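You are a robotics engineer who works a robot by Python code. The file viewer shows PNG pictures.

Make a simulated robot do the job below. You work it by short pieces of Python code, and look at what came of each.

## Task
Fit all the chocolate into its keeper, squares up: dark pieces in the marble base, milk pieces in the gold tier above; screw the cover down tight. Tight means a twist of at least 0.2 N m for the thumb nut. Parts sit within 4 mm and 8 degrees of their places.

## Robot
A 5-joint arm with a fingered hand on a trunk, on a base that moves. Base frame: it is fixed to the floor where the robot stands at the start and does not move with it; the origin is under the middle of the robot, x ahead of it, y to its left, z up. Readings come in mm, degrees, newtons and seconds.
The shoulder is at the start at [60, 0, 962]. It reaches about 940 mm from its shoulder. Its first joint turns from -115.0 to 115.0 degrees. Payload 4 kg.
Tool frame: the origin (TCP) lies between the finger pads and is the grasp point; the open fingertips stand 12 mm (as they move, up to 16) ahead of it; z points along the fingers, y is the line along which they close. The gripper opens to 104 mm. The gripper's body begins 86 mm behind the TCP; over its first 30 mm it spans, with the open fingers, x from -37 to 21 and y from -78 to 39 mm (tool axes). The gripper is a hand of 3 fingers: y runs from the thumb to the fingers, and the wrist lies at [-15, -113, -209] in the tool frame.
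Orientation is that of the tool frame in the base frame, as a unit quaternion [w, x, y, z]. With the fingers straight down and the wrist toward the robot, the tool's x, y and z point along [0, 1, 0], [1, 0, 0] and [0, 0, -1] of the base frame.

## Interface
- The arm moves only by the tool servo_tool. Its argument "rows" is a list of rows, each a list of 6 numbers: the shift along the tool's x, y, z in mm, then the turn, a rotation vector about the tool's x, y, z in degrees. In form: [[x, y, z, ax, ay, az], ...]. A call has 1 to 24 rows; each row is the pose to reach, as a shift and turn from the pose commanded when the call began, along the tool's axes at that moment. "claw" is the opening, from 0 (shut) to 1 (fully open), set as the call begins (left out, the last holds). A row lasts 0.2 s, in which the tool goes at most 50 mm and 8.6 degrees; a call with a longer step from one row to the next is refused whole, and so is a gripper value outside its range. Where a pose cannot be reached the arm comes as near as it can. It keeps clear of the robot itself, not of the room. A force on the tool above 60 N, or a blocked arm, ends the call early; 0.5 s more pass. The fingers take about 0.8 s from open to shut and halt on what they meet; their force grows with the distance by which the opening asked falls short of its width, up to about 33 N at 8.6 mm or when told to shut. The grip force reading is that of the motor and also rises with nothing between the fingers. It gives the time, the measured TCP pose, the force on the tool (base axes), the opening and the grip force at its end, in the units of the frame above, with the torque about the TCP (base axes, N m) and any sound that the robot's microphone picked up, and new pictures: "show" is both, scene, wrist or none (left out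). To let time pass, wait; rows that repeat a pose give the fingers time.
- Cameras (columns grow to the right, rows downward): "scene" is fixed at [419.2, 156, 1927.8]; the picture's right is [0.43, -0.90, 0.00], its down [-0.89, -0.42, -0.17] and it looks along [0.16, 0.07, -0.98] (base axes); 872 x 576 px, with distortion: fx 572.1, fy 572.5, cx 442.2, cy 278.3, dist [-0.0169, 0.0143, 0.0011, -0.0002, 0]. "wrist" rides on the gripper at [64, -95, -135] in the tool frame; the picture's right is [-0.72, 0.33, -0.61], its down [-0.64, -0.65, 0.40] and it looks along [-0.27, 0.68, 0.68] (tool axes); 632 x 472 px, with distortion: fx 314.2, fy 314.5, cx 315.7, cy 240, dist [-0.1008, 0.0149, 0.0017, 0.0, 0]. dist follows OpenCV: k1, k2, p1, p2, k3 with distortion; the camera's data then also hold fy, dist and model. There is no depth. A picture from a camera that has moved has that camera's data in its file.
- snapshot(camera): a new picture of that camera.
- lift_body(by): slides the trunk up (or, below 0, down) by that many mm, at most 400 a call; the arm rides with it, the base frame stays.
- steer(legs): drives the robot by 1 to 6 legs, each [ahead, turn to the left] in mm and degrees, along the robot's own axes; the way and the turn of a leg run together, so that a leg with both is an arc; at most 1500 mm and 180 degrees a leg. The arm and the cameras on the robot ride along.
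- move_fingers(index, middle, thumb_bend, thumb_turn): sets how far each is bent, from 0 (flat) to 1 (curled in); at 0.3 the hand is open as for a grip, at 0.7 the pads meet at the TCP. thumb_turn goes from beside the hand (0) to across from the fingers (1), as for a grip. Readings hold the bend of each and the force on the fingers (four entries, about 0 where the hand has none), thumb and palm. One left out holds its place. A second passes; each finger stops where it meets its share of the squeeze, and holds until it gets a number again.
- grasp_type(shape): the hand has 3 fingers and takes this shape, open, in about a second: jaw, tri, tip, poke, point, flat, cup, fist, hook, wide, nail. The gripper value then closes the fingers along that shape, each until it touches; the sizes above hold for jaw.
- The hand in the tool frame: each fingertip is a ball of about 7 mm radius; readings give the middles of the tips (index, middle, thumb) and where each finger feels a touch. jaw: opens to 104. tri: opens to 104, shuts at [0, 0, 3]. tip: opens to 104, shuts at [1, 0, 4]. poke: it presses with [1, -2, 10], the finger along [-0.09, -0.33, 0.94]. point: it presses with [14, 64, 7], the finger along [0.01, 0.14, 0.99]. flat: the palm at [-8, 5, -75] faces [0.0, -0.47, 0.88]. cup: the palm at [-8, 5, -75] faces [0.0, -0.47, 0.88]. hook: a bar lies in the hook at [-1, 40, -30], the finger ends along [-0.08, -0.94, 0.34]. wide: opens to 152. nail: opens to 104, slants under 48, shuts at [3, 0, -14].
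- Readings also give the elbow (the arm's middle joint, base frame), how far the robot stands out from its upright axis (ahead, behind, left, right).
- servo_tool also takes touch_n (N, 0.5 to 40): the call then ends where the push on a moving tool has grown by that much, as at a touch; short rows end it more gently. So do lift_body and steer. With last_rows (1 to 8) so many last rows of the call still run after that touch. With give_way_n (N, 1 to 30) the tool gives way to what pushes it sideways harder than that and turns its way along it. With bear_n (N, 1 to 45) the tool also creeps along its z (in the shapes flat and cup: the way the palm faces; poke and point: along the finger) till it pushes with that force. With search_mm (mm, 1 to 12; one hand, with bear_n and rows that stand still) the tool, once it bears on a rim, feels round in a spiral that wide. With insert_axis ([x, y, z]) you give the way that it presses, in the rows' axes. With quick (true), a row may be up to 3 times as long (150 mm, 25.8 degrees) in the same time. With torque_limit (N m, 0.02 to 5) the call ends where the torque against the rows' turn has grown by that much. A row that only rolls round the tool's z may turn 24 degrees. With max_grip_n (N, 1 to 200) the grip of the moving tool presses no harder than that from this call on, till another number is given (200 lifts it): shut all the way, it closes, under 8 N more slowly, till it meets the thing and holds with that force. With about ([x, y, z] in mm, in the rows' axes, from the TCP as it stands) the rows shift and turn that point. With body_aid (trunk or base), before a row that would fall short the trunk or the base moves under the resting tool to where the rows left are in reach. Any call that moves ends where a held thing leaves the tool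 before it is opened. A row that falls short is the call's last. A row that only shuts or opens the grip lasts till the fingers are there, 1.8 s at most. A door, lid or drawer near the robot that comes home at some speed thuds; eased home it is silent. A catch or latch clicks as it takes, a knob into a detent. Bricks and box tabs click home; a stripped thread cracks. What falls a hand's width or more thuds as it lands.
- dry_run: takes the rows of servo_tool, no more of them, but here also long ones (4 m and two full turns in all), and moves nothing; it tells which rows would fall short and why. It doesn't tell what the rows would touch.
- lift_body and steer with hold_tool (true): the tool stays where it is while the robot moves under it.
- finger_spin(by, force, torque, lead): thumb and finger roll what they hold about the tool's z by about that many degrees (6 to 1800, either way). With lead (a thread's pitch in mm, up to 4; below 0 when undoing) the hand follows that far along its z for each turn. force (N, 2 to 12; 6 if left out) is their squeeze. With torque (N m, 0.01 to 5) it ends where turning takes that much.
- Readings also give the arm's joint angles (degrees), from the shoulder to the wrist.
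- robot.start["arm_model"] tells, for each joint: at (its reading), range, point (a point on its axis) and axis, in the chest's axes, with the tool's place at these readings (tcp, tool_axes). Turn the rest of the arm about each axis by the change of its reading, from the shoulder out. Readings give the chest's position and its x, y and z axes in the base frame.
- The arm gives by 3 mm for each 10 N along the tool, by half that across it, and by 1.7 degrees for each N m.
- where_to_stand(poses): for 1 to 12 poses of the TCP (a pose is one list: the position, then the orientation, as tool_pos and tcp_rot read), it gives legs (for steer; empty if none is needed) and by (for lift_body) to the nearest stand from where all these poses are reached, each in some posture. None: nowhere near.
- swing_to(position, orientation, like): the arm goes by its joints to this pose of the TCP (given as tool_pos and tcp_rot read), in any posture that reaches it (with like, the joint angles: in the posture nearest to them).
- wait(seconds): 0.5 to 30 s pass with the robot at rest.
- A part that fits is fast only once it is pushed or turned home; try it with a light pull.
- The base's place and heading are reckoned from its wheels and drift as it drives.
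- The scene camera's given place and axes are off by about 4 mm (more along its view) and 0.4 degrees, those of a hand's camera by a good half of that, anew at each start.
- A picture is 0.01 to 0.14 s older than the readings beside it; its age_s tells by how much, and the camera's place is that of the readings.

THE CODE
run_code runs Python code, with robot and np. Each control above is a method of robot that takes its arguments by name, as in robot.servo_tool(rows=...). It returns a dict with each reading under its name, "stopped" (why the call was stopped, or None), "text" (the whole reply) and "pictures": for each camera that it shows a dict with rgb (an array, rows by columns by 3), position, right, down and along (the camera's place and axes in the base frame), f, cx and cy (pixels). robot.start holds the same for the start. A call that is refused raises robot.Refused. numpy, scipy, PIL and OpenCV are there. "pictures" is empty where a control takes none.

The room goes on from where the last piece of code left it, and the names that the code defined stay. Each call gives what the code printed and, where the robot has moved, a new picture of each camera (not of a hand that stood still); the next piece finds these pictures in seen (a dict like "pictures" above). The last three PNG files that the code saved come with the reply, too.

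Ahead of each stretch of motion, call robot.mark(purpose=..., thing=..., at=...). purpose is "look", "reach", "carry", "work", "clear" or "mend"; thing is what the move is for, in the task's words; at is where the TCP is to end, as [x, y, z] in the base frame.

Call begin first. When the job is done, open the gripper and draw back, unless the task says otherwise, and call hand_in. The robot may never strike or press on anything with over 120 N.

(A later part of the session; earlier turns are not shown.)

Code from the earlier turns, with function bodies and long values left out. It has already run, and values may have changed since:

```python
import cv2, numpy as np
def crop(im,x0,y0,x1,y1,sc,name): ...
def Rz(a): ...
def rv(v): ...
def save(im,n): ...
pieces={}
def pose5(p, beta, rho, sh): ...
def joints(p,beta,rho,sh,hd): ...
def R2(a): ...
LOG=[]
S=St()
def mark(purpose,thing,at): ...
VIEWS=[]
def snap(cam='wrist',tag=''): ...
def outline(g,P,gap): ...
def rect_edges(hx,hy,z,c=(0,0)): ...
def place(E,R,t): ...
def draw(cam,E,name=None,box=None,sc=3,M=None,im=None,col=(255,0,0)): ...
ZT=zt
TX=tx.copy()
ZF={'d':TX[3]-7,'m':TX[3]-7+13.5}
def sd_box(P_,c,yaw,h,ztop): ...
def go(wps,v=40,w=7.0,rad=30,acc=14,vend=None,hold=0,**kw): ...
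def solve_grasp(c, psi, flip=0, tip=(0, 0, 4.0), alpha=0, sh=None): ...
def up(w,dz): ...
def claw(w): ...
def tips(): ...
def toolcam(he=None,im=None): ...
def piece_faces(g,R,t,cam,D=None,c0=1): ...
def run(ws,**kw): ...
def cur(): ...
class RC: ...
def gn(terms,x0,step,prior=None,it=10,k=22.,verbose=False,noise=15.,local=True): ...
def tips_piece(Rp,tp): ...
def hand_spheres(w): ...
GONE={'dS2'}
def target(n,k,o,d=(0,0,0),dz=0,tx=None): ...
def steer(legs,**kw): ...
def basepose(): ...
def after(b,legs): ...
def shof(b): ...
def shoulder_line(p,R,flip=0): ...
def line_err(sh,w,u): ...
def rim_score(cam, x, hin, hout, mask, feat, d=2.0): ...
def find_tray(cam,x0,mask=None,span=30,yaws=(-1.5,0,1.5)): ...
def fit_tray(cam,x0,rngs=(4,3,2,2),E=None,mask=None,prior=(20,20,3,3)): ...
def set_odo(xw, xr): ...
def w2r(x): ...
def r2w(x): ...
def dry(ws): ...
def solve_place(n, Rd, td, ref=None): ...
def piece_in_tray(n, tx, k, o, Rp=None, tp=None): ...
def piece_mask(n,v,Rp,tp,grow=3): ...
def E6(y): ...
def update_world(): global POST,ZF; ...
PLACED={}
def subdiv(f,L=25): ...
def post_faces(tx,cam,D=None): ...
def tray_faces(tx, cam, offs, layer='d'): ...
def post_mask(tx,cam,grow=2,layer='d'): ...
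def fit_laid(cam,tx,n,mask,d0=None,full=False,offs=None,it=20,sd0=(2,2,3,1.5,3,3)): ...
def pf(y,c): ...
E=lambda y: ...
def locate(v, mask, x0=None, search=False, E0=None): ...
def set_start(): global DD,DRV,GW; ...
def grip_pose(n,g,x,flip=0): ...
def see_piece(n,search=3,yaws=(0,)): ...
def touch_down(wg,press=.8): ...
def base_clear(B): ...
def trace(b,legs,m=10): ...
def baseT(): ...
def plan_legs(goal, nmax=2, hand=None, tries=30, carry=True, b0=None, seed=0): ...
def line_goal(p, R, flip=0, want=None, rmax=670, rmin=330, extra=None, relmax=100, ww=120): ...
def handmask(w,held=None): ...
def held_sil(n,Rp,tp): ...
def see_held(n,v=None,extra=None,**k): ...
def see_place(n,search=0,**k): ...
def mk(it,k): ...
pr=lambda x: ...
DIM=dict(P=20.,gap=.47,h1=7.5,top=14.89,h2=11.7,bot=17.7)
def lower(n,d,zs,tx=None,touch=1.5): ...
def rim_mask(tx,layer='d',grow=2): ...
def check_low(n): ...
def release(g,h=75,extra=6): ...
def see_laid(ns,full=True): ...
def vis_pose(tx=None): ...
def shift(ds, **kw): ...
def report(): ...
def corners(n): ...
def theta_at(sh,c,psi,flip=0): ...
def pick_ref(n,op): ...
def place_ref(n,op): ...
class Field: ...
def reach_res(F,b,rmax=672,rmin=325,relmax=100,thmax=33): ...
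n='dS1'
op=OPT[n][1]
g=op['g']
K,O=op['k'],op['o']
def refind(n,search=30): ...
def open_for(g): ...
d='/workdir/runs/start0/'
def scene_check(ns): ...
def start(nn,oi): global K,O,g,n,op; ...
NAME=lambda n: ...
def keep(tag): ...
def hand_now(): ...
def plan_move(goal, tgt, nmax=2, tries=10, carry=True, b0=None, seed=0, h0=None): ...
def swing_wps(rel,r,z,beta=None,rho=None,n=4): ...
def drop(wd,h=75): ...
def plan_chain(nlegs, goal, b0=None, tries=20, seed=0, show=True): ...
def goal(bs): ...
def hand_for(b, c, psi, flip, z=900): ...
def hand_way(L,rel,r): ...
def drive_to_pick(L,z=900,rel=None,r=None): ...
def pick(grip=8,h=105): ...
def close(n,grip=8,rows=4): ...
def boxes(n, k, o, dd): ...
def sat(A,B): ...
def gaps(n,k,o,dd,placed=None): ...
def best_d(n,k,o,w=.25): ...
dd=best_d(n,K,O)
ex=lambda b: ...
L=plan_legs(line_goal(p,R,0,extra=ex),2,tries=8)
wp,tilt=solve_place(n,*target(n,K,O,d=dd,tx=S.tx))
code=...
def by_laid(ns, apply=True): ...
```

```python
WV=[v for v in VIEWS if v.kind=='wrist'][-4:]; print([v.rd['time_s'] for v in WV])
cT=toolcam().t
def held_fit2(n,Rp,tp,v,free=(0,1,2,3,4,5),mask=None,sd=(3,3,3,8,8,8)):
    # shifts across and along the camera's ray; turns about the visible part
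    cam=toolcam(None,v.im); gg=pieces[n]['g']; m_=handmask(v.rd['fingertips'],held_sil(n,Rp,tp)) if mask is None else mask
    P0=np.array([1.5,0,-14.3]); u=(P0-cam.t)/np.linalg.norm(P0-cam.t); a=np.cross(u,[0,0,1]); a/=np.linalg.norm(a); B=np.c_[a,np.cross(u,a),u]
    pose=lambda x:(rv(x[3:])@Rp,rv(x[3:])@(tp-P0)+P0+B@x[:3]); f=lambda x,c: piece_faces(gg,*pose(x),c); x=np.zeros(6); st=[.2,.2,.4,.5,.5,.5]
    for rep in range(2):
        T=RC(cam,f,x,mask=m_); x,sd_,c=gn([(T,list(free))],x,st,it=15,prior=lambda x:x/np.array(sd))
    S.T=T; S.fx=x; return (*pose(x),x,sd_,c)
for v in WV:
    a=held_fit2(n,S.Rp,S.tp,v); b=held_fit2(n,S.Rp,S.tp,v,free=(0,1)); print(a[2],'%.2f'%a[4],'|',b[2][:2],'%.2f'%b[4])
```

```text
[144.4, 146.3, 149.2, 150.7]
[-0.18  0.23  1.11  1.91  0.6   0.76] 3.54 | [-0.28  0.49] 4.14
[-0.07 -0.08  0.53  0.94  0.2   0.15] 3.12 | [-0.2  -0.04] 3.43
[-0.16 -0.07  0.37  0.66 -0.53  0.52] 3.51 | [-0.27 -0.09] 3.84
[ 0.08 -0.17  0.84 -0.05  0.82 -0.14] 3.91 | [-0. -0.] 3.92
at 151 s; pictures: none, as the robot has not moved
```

```python
def debias(k=.9):
    P0=np.array([1.5,0,-14.3]); u=(P0-toolcam().t); S.tp=S.tp+u/np.linalg.norm(u)*k
a=held_fit2(n,S.Rp,S.tp,WV[1]); a=held_fit2(n,a[0],a[1],WV[1]); print(a[2]); S.Rp,S.tp=a[:2]; print(piece_in_tray(n,S.tx,K,O)); debias(.8); print(piece_in_tray(n,S.tx,K,O),tips_piece(S.Rp,S.tp)[[0,2]])
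tipsT=lambda:np.c_[((tips()@S.R.T+S.p)[:,:2]-S.tx[:2])@R2(S.tx[2]),(tips()@S.R.T+S.p)[:,2]-S.tx[3]-ZF[n[0]]+TX[3]][[0,2]]
print(tipsT(),dd)
```

```text
[-0.01  0.04 -0.04  0.1  -0.11  0.1 ]
(array([ 0.9 , -0.64, 17.2 ]), array([-0.27,  0.01,  0.04]), (np.float64(17.047908293896285), np.float64(17.321840578316937)))
(array([ 1.37, -0.25, 16.68]), array([-0.27,  0.01,  0.04]), (np.float64(16.528426860941636), np.float64(16.80235914536229))) [[-25.3   35.27   7.78]
 [-36.43   6.56   5.06]]
[[-23.95  35.05  24.37]
 [-35.05   6.32  21.79]] [0.19 0.2  0.16]
at 151 s; pictures: none, as the robot has not moved
```

```python
shift([(-.8,.3,-.8),(-.8,.3,-1.5)]); check_low(n); report(); by_laid(['dS2','dI']); print(tipsT())
```

```text
shifted [0.0, 0.9, 0.5] [11.0, 11.7]  t 151.4
  tray moved [ 0.34 -0.94  0.1  -0.24] tilt [ 0.01 -0.43] sd [0.06 0.31 0.05 0.14] res 0.08 n 286
  as held (array([ 0.53,  0.16, 14.88]), array([-0.72, -0.22,  0.37]), (np.float64(14.361807850644027), np.float64(15.327988486493155)))
  cmd [-0.8  0.3 -1.5] got [-0.85  0.34 -1.86] err radial/left/up [ 0.02  0.06 -0.36] dj [-0.1  0.2 -0.2  0.2 -0.2]
    dS2 [-0.06 -0.29 -0.31] sd [0.03 0.01] 4.7;    dI [ 0.31 -0.11  0.26] sd [0.01 0.01] 5.0; mean [ 0.15 -0.2 ]
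[[-24.93  35.51  22.41]
 [-35.86   6.7   20.01]]
at 151 s; pictures: scene, wrist, a.png
```

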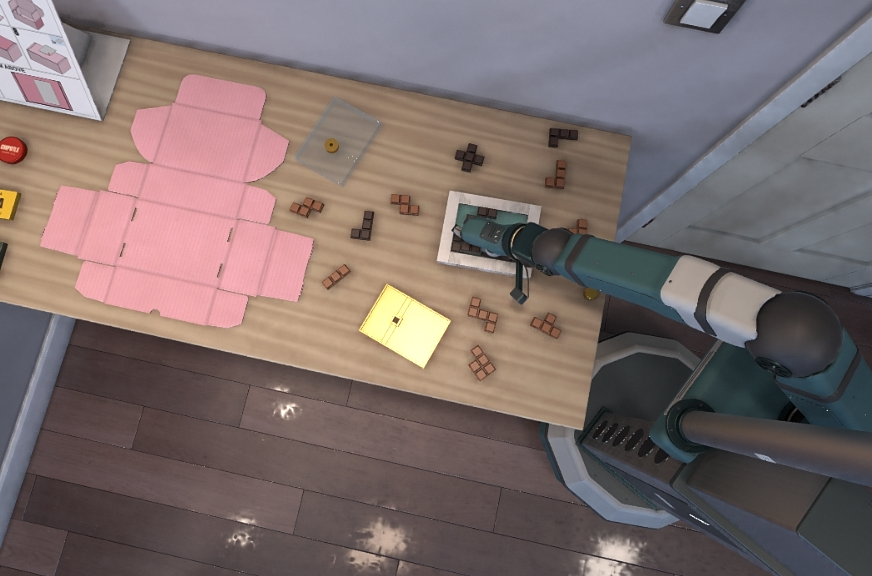

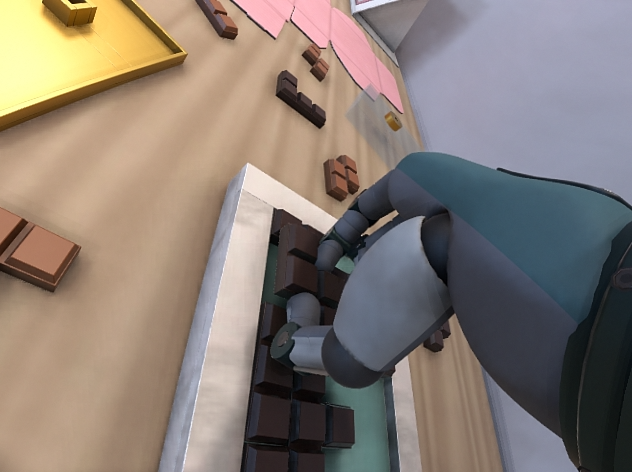

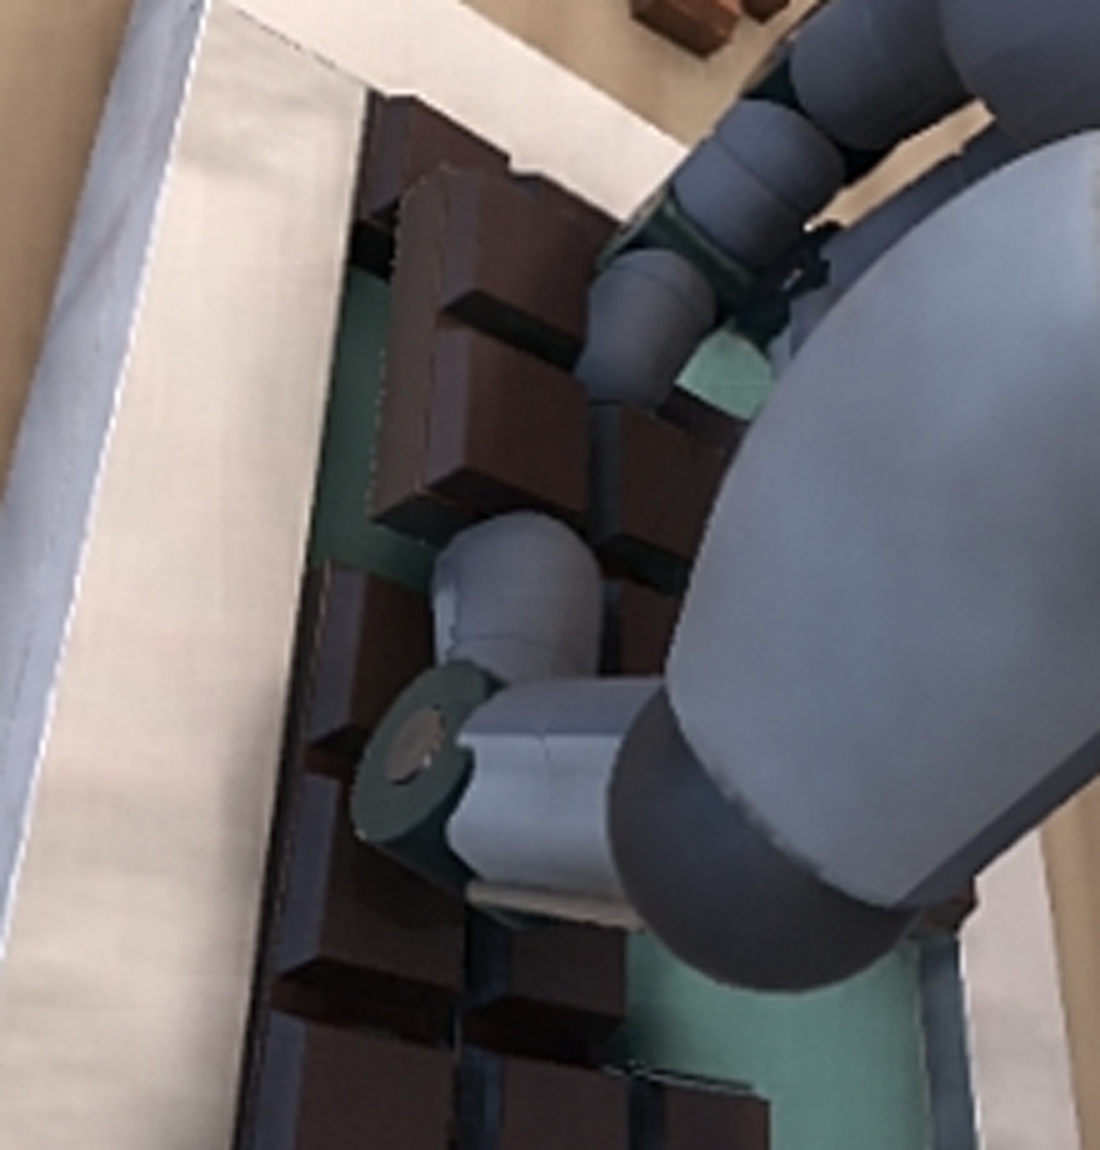

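```python
def drop(wd,h=75,z0=0.):
    w0=up(cur(),z0); run([w0,w0,up(w0,1),up(w0,6),up(w0,20),up(w0,h*.56),up(w0,h*.86),up(w0,h)],claw=claw(wd))
mark('clear',NAME(n),up(cur(),75)); drop(23,z0=.3); PLACED[n]=(K,O,np.zeros(3)); GONE.add(n); see_laid(['dS2','dI','dW'])
```

```text
t 153.8 p [694.8, 206.8, 902.3] az 82.5 b 42.4 rho -4.4 oop -0.03 F [-0.5, -0.9, 0.4] w 23.0 ff 0.0 stop None base [561.7, -443.3, -13.7] ch [560.9, -443.6, 1042.3]
  tray moved [-1.03 -0.24 -0.07  0.73] tilt [-0.03 -0.32] sd [0.05 0.22 0.04 0.21] res 0.10 n 295
  dS2 flat [-0.17 -0.23 -1.22] 6.17 free [-0.26  0.08 -0.7   0.24  3.66 -0.96] 6.13 sd [0.02 0.01 0.04]
  dI flat [-0.17 -0.5  -1.16] 4.74 free [-2.51 -1.93 -2.54  5.09 -3.11 -0.32] 4.63 sd [0.02 0.01 0.04]
  dW flat [ 0.3   1.37 -0.35] 6.80 free [-0.81  1.37  1.57  1.86  3.86  1.09] 6.85 sd [0.01 0.01 0.04]
at 154 s; pictures: scene, wrist, b.png, a.png
```

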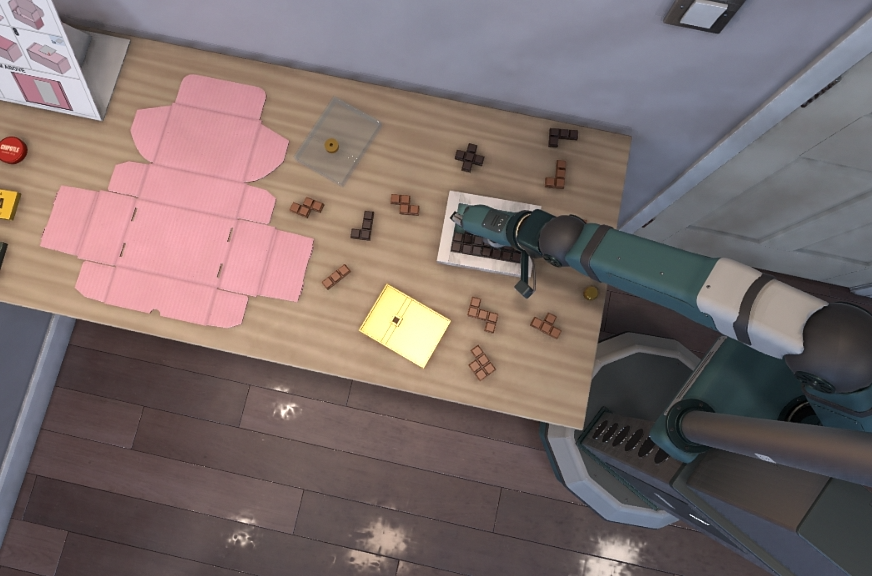

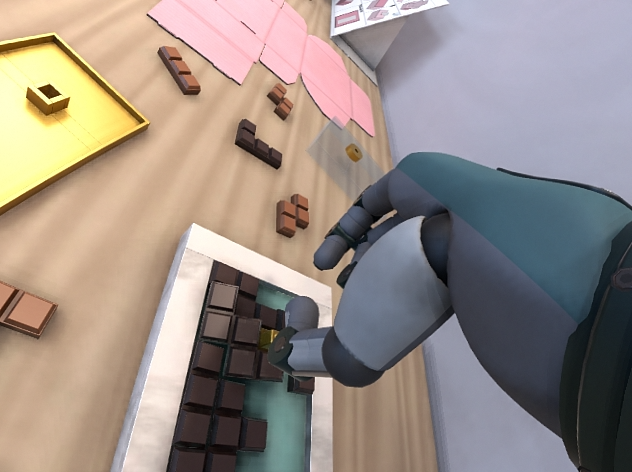

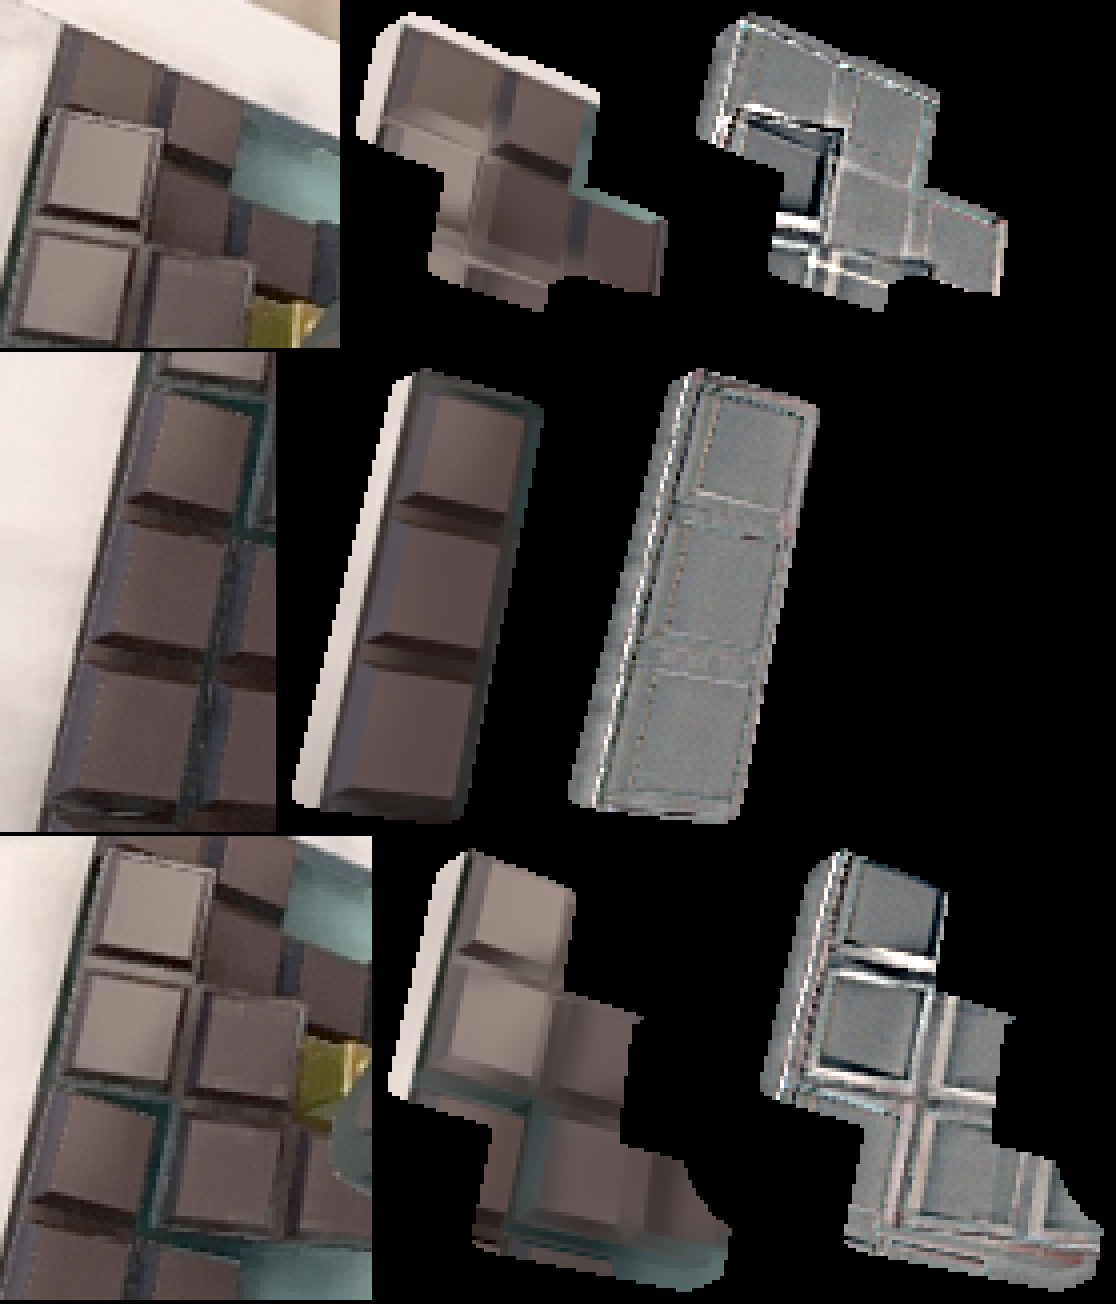

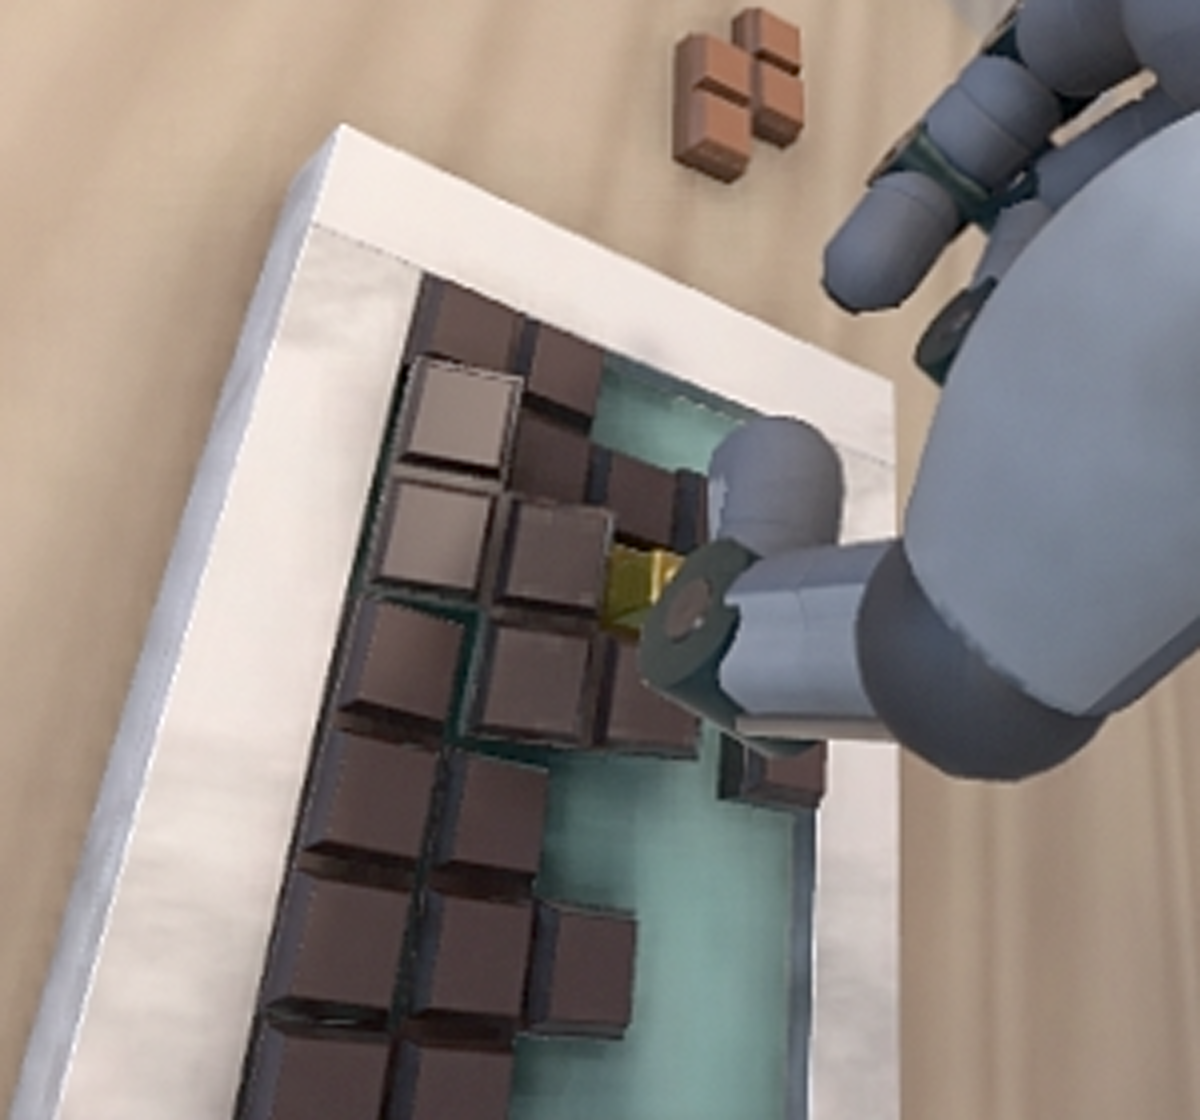

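```python
code='''
def pose6(n,x,tx=None):
    tx=S.tx if tx is None else tx; k,o=PLACED[n][:2]; R,t=target(n,k,o,d=x[:3],dz=x[3],tx=tx); cg=np.r_[pieces[n]['g'].mean(0)*20,0]; c=t+R@cg; R=rv(Rz(tx[2])@[x[4],x[5],0])@R; return R,c-R@cg
def top_edges(n,x,tx=None):
    R,t=pose6(n,x,tx); E=[]
    for c in pieces[n]['g']: E+=rect_edges(DIM['top']/2,DIM['top']/2,DIM['h2'],c*20.)
    return place(E,R,t)
def low_corners(n,x):
    R,t=pose6(n,x); Ol=outline(pieces[n]['g'],20,.47); W=np.c_[Ol,np.zeros(len(Ol))]@R.T+t
    return np.c_[(W[:,:2]-S.tx[:2])@R2(S.tx[2]),W[:,2]-S.tx[3]-ZF[n[0]]+TX[3]]
def fit_loose(n,x0,cam=None,mask=None,it=25):
    cam=cam or S.c2; mask=S.m if mask is None else mask; rest={k:v for k,v in PLACED.items() if k!=n}; bg=tray_faces(S.tx,cam,rest,n[0])
    def f(x,c):
        own=piece_faces(pieces[n]['g'],*pose6(n,x),c,c0=40); return bg+[(p,k) for p,k in own if not 41<=k<=44]
    x=np.array(x0,float); sc=np.linalg.norm(cam.t-[S.tx[0],S.tx[1],S.tx[3]])/cam.f
    for loc in (False,True):
        T=RC(cam,lambda x,c:piece_faces(pieces[n]['g'],*pose6(n,x),c),x,mask=mask&post_mask(S.tx,cam,layer=n[0],grow=0),m=1); T.faces=f; T.classes=[0]+sorted({c for _,c in f(x,cam)})
        x,sd,c=gn([(T,list(range(6)))],x,np.array([.35,.35,.8,.5,.9,.9])*sc,it=it,prior=lambda y:(y-x0)/np.array([2,2,3,3,6,6]),noise=10.,local=loc)
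    S.T=T; S.fx=x; return x,c
'''
open(d+'lib25.py','w').write(code); exec(code)
for k_,dv in (('dS2',[-.16,-.06,-.87]),('dI',[-.05,.38,-1.7])): PLACED[k_]=(*PLACED[k_][:2],np.array(dv))
res=[]
for x0 in ([0,.5,0,5,12,-12],[0,.5,0,4,8,-8],[0,.5,0,6,15,-15]):
    x,c=fit_loose(n,np.array(x0,float),it=15); res.append((c,x)); print(x,c)
x=min(res,key=lambda r:r[0])[1]; print(low_corners(n,x)); save(S.T.pic(x,5),'b.png'); draw(S.c2,top_edges(n,x),'a.png',(170,250,310,410),8)
```

```text
[  0.94   1.16   3.16  10.52  11.39 -15.59] 5.347927358058156
[  1.09   1.29   3.23  10.32  11.54 -15.66] 5.3306645239512
[  0.92   1.15   3.23  10.37  11.09 -15.07] 5.3452180392215585
[[-46.97  11.16   2.2 ]
 [-27.77  11.72   7.77]
 [-26.14  -7.88   4.13]
 [ 11.35  -6.79  15.02]
 [  9.8   11.89  18.49]
 [ -9.4   11.33  12.92]
 [-11.03  30.93  16.56]
 [-30.23  30.37  10.98]
 [-31.86  49.97  14.63]
 [-50.15  49.43   9.31]]
at 154 s; pictures: b.png, a.png
```

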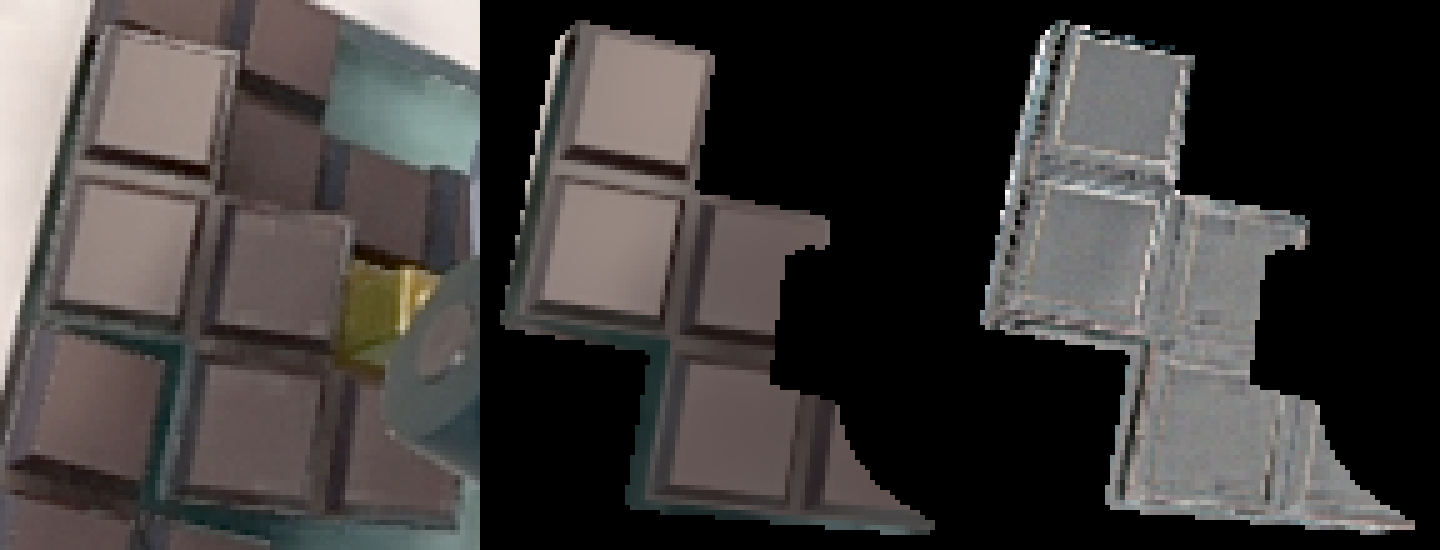

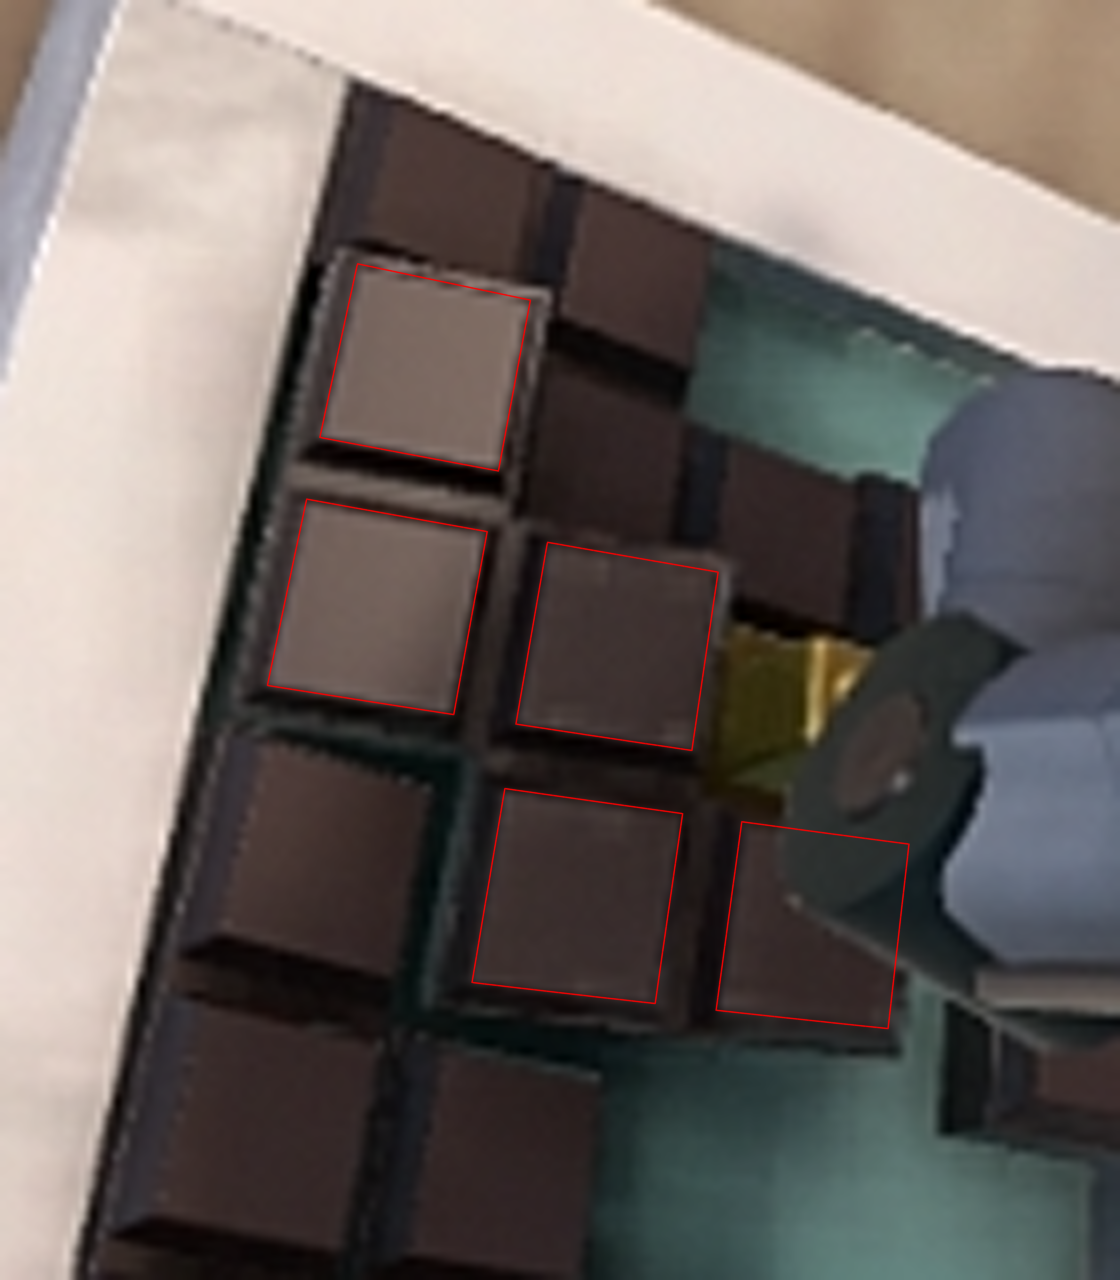

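```python
code='''
def trayp(q,layer='d'): return np.r_[S.tx[:2]+R2(S.tx[2])@np.array(q[:2],float),S.tx[3]+ZF[layer]-TX[3]+q[2]]
def tip_pose(q,psi,tip,alpha=0.,layer='d'): return solve_grasp(trayp(q,layer),S.tx[2]+psi,0,tip=np.array(tip,float),alpha=alpha)
def tipsT(layer=None):
    W=tips()@S.R.T+S.p; return np.c_[(W[:,:2]-S.tx[:2])@R2(S.tx[2]),W[:,2]-S.tx[3]-ZF[layer or n[0]]+TX[3]][[0,2]]
def rod_clear(w,op_w):
    R=pose5(w[:3],w[3],w[4],S.sh)[0]; H=hand_spheres(op_w); P_=H[:,:3]@R.T+w[:3]; po=trayp((0,20,0))
    return (sd_box(P_,po[:2],S.tx[2],[2.8,2.8],po[2]+54)-H[:,3]).min(),(sd_box(P_,po[:2],S.tx[2],[4.6,4.6],po[2]+25.5)-H[:,3]).min()
'''
open(d+'lib26.py','w').write(code); exec(code)
t45=[np.array(r['fingertips']) for t,r in LOG if r.get('shape')=='nail' and 44<r['width']<46]; t45=np.mean(t45,0); print(t45)
for psi in (70,78,85):
  for al in (3,-3):
    w,th=tip_pose((-19.5,42.5,21),psi,t45[0],al); R=pose5(w[:3],w[3],w[4],S.sh)[0]; w2,_=tip_pose((-25,35,21),psi,t45[0],al)
    print(psi,al,round(th,1),w,rod_clear(w,48),rod_clear(w2,48),'thumb z',(R@t45[2]+w[:3])[2]-trayp((0,0,0))[2])
```

```text
[[  1.    30.   -13.76]
 [ -8.7   -4.28 -47.54]
 [  1.22 -30.46 -14.9 ]]
70 3 -2.6 [696.09 195.36 827.28  34.08  -4.55] (np.float64(3.9442885833328525), np.float64(16.156939456849116)) (np.float64(5.797177792588018), np.float64(15.819740152684536)) thumb z 25.29175022037714
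70 -3 -2.9 [696.28 196.79 824.15  40.09  -4.55] (np.float64(3.5583482138719003), np.float64(16.13329755527854)) (np.float64(5.518613776445948), np.float64(15.816561634617704)) thumb z 18.961464269316025
78 3 -8.2 [701.71 195.68 827.5   34.83 -14.51] (np.float64(4.450478100156882), np.float64(16.156585200472207)) (np.float64(7.901890774958694), np.float64(15.856177002079894)) thumb z 25.259331917851227
78 -3 -9.5 [701.9  197.1  824.43  40.96 -14.51] (np.float64(5.312259385059532), np.float64(16.13535211212531)) (np.float64(8.699520710971354), np.float64(15.853415767796909)) thumb z 18.922482853571978
85 3 -13.5 [706.59 196.77 827.83  36.21 -23.31] (np.float64(5.295779315226875), np.float64(16.139996663787336)) (np.float64(9.774213901615404), np.float64(15.873811042985343)) thumb z 25.219396041363098
85 -3 -15.5 [706.78 198.2  824.85  42.53 -23.31] (np.float64(6.056837490172008), np.float64(16.120982715704272)) (np.float64(10.676475128071626), np.float64(15.871404354117834)) thumb z 18.873543023201137
at 154 s; pictures: none, as the robot has not moved
```

```python
w1,th=tip_pose((-19,43,21),80,t45[0],1); w2,_=tip_pose((-25,35,21),80,t45[0],1)
mark('mend',NAME(n),w2); go([up(w1,45),up(w1,3)],v=25,rad=25,acc=8,claw=claw(46))
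def look():
    v=snap(); S.v=v; S.m=handmask(S.r['fingertips']); tx,S.c2=locate(v,S.m); crop((255*(v.im/255.)**.8).astype(np.uint8),170,190,420,450,4,'a.png'); print(tipsT(),S.r['finger forces'],S.r['force'])
look(); x,c=fit_loose(n,x,it=12); print(x,c); print(low_corners(n,x))
```

```text
t 155.6 p [703.6, 197.2, 828.3] az 82.4 b 37.0 rho -17.3 oop -0.12 F [0.3, 0.2, -0.6] w 44.3 ff 0.1 stop None base [561.7, -443.3, -13.7] ch [560.9, -443.4, 1042.3]
  tray moved [0.2  0.68 0.14 0.38] tilt [ 0.16 -0.29] sd [0.06 0.04 0.04 0.08] res 0.12 n 323
[[-19.2   42.69  21.36]
 [-29.85 -17.03  23.87]] [0.0, 0.0, 0.1, 0.0, 0.0, 0.0] [0.3, 0.2, -0.6]
[  1.41   1.6    2.46  10.04  11.13 -17.29] 5.119430333211178
[[-46.53  11.83   1.31]
 [-27.47  12.09   7.38]
 [-26.08  -7.54   3.83]
 [ 11.14  -7.03  15.68]
 [  9.81  11.68  19.06]
 [ -9.25  11.42  12.99]
 [-10.65  31.05  16.54]
 [-29.7   30.79  10.48]
 [-31.1   50.43  14.02]
 [-49.26  50.18   8.24]]
at 156 s; pictures: scene, wrist, a.png
```

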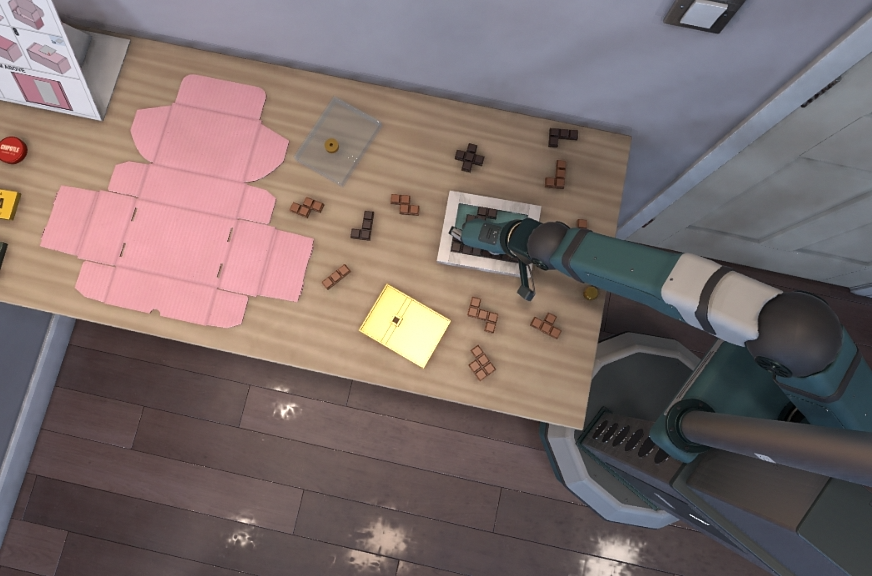

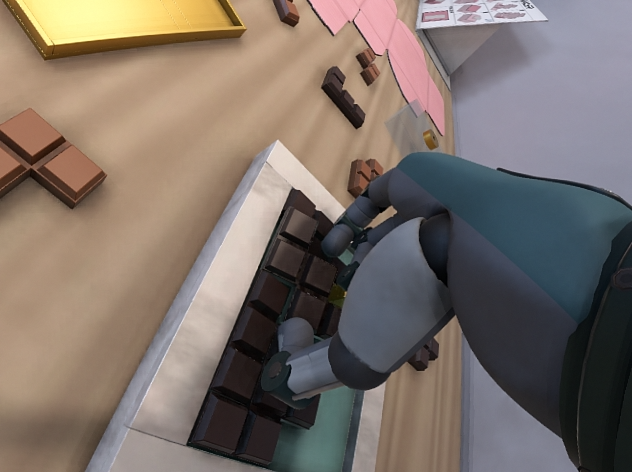

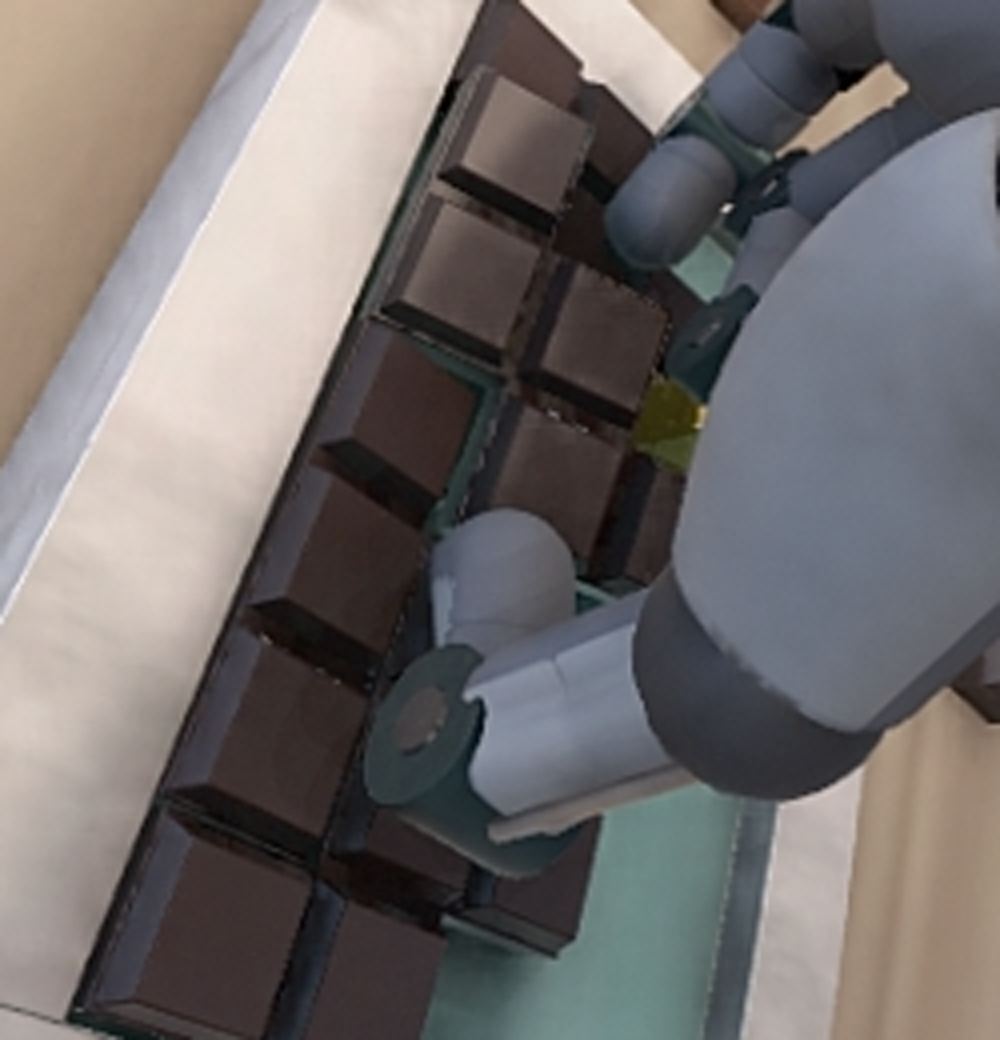

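```python
q0=tipsT()[0]; Q=[(-22,40.5,20.8),(-24.3,38.2,20.6),(-24.9,37,20.6),(-25.3,36,20.6),(-25.7,35.1,20.6),(-26,34.3,20.6)]
shift([tuple(np.array(q)-q0) for q in Q],touch_n=2.0); look()
```

```text
shifted [0.0, -0.4, -0.2] [0.1, 0.0]  t 157.2
  tray moved [ 0.97 -0.93 -0.04  0.88] tilt [ 0.29 -0.02] sd [0.07 0.04 0.04 0.08] res 0.13 n 333
[[-24.89  34.1   22.04]
 [-35.6  -25.94  23.58]] [0.1, 0.0, 0.0, 0.0, 0.0, 0.0] [0.0, -0.4, -0.2]
at 157 s; pictures: scene, wrist, a.png
```

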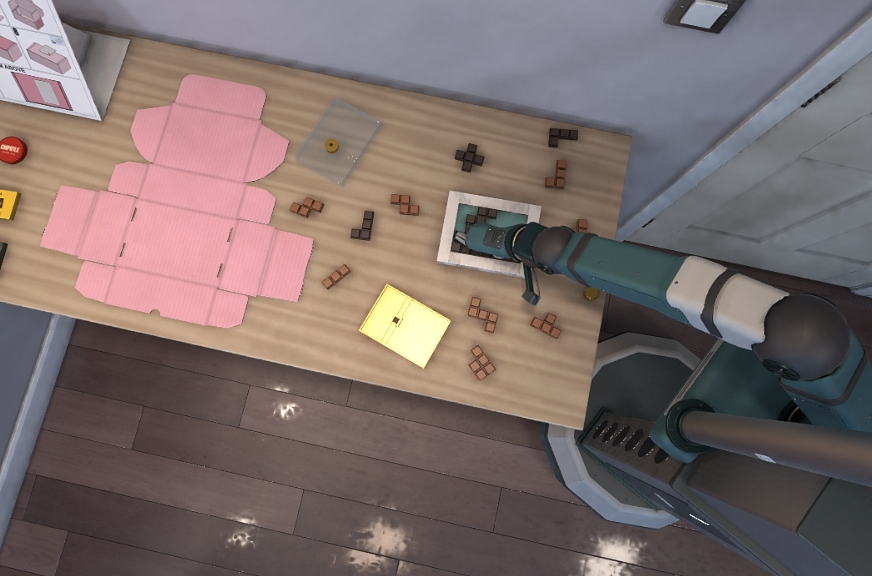

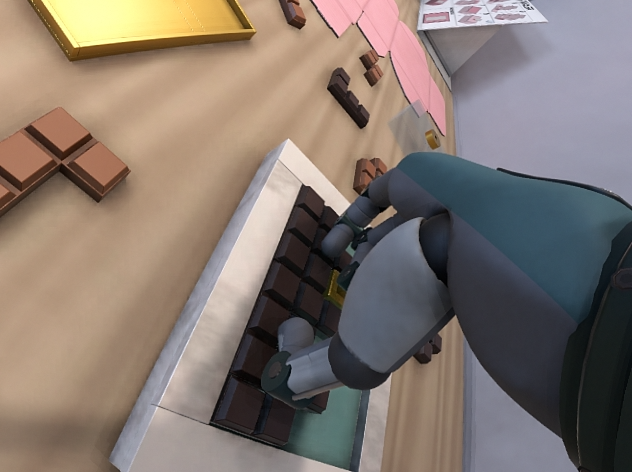

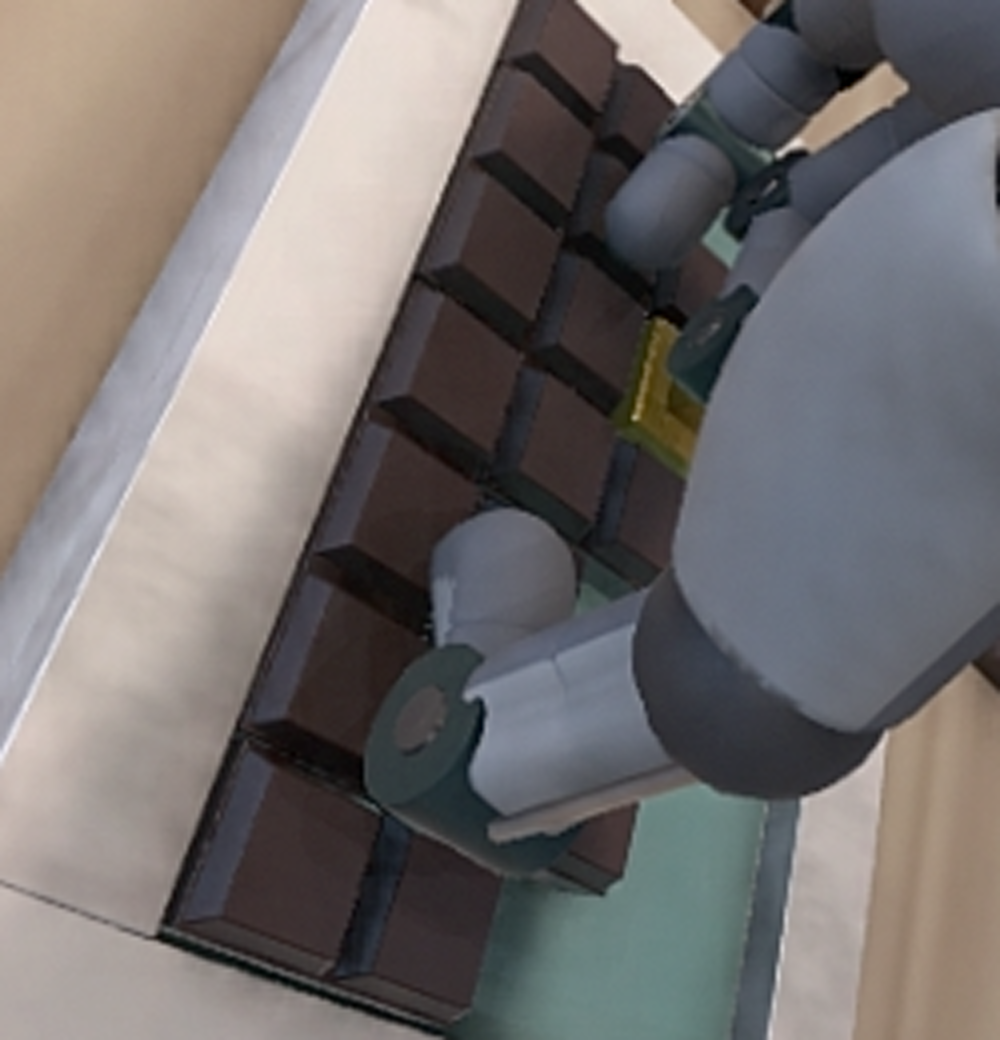

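```python
start('dX',0); x=w2r(np.r_[pieces[n]['x'],ZT]); wg,th=grip_pose(n,g,x,op['f1']); print(wg,th,joints(wg[:3],wg[3],wg[4],S.sh,S.hd)); scene_check(['dX'])
mark('clear','dark chocolate piece (W)',up(cur(),72)); go([up(cur(),72)],v=30,acc=10); PLACED['dW']=(*PLACED['dW'][:2],np.zeros(3)); see_laid(['dS2','dI','dW','dF','dS1'],full=False)
```

```text
dX {'c': array([0., 0.]), 'dir': np.float64(45.0), 'w': np.float64(32.754833995939045), 'off': np.float64(0.0), 'kind': 'corner'} 0 [ 1 -1]
[860.79 297.68 793.99  38.95  18.23] 11.341861027304597 [-84.11  70.77  45.53  24.75  18.23]
   dX [-0.2  0.2 -0.1] 4.4;
t 158.8 p [701.2, 184.7, 900.3] az 82.3 b 37.2 rho -17.1 oop 0.13 F [-0.2, -0.6, 0.1] w 44.4 ff 0.1 stop None base [561.7, -443.3, -13.7] ch [560.9, -443.4, 1042.3]
  tray moved [-0.25 -0.68 -0.06 -0.8 ] tilt [0.16 0.05] sd [0.04 0.03 0.03 0.09] res 0.10 n 376
  dS2 flat [-0.16  0.36 -0.68] 4.15 free [-0.16  0.36 -0.68  0.    0.    0.  ] 4.15 sd [0.02 0.01 0.03]
  dI flat [-0.57  0.15 -0.56] 4.53 free [-0.57  0.15 -0.56  0.    0.    0.  ] 4.53 sd [0.02 0.01 0.05]
  dW flat [ 0.06  0.57 -0.54] 4.02 free [ 0.06  0.57 -0.54  0.    0.    0.  ] 4.02 sd [0.01 0.01 0.03]
  dF flat [ 0.35  0.34 -0.29] 4.23 free [ 0.35  0.34 -0.29  0.    0.    0.  ] 4.23 sd [0.01 0.01 0.02]
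  dS1 flat [ 0.91  1.44 -0.24] 3.97 free [ 0.91  1.44 -0.24  0.    0.    0.  ] 3.97 sd [0.02 0.02 0.08]
at 159 s; pictures: scene, wrist, a.png
```

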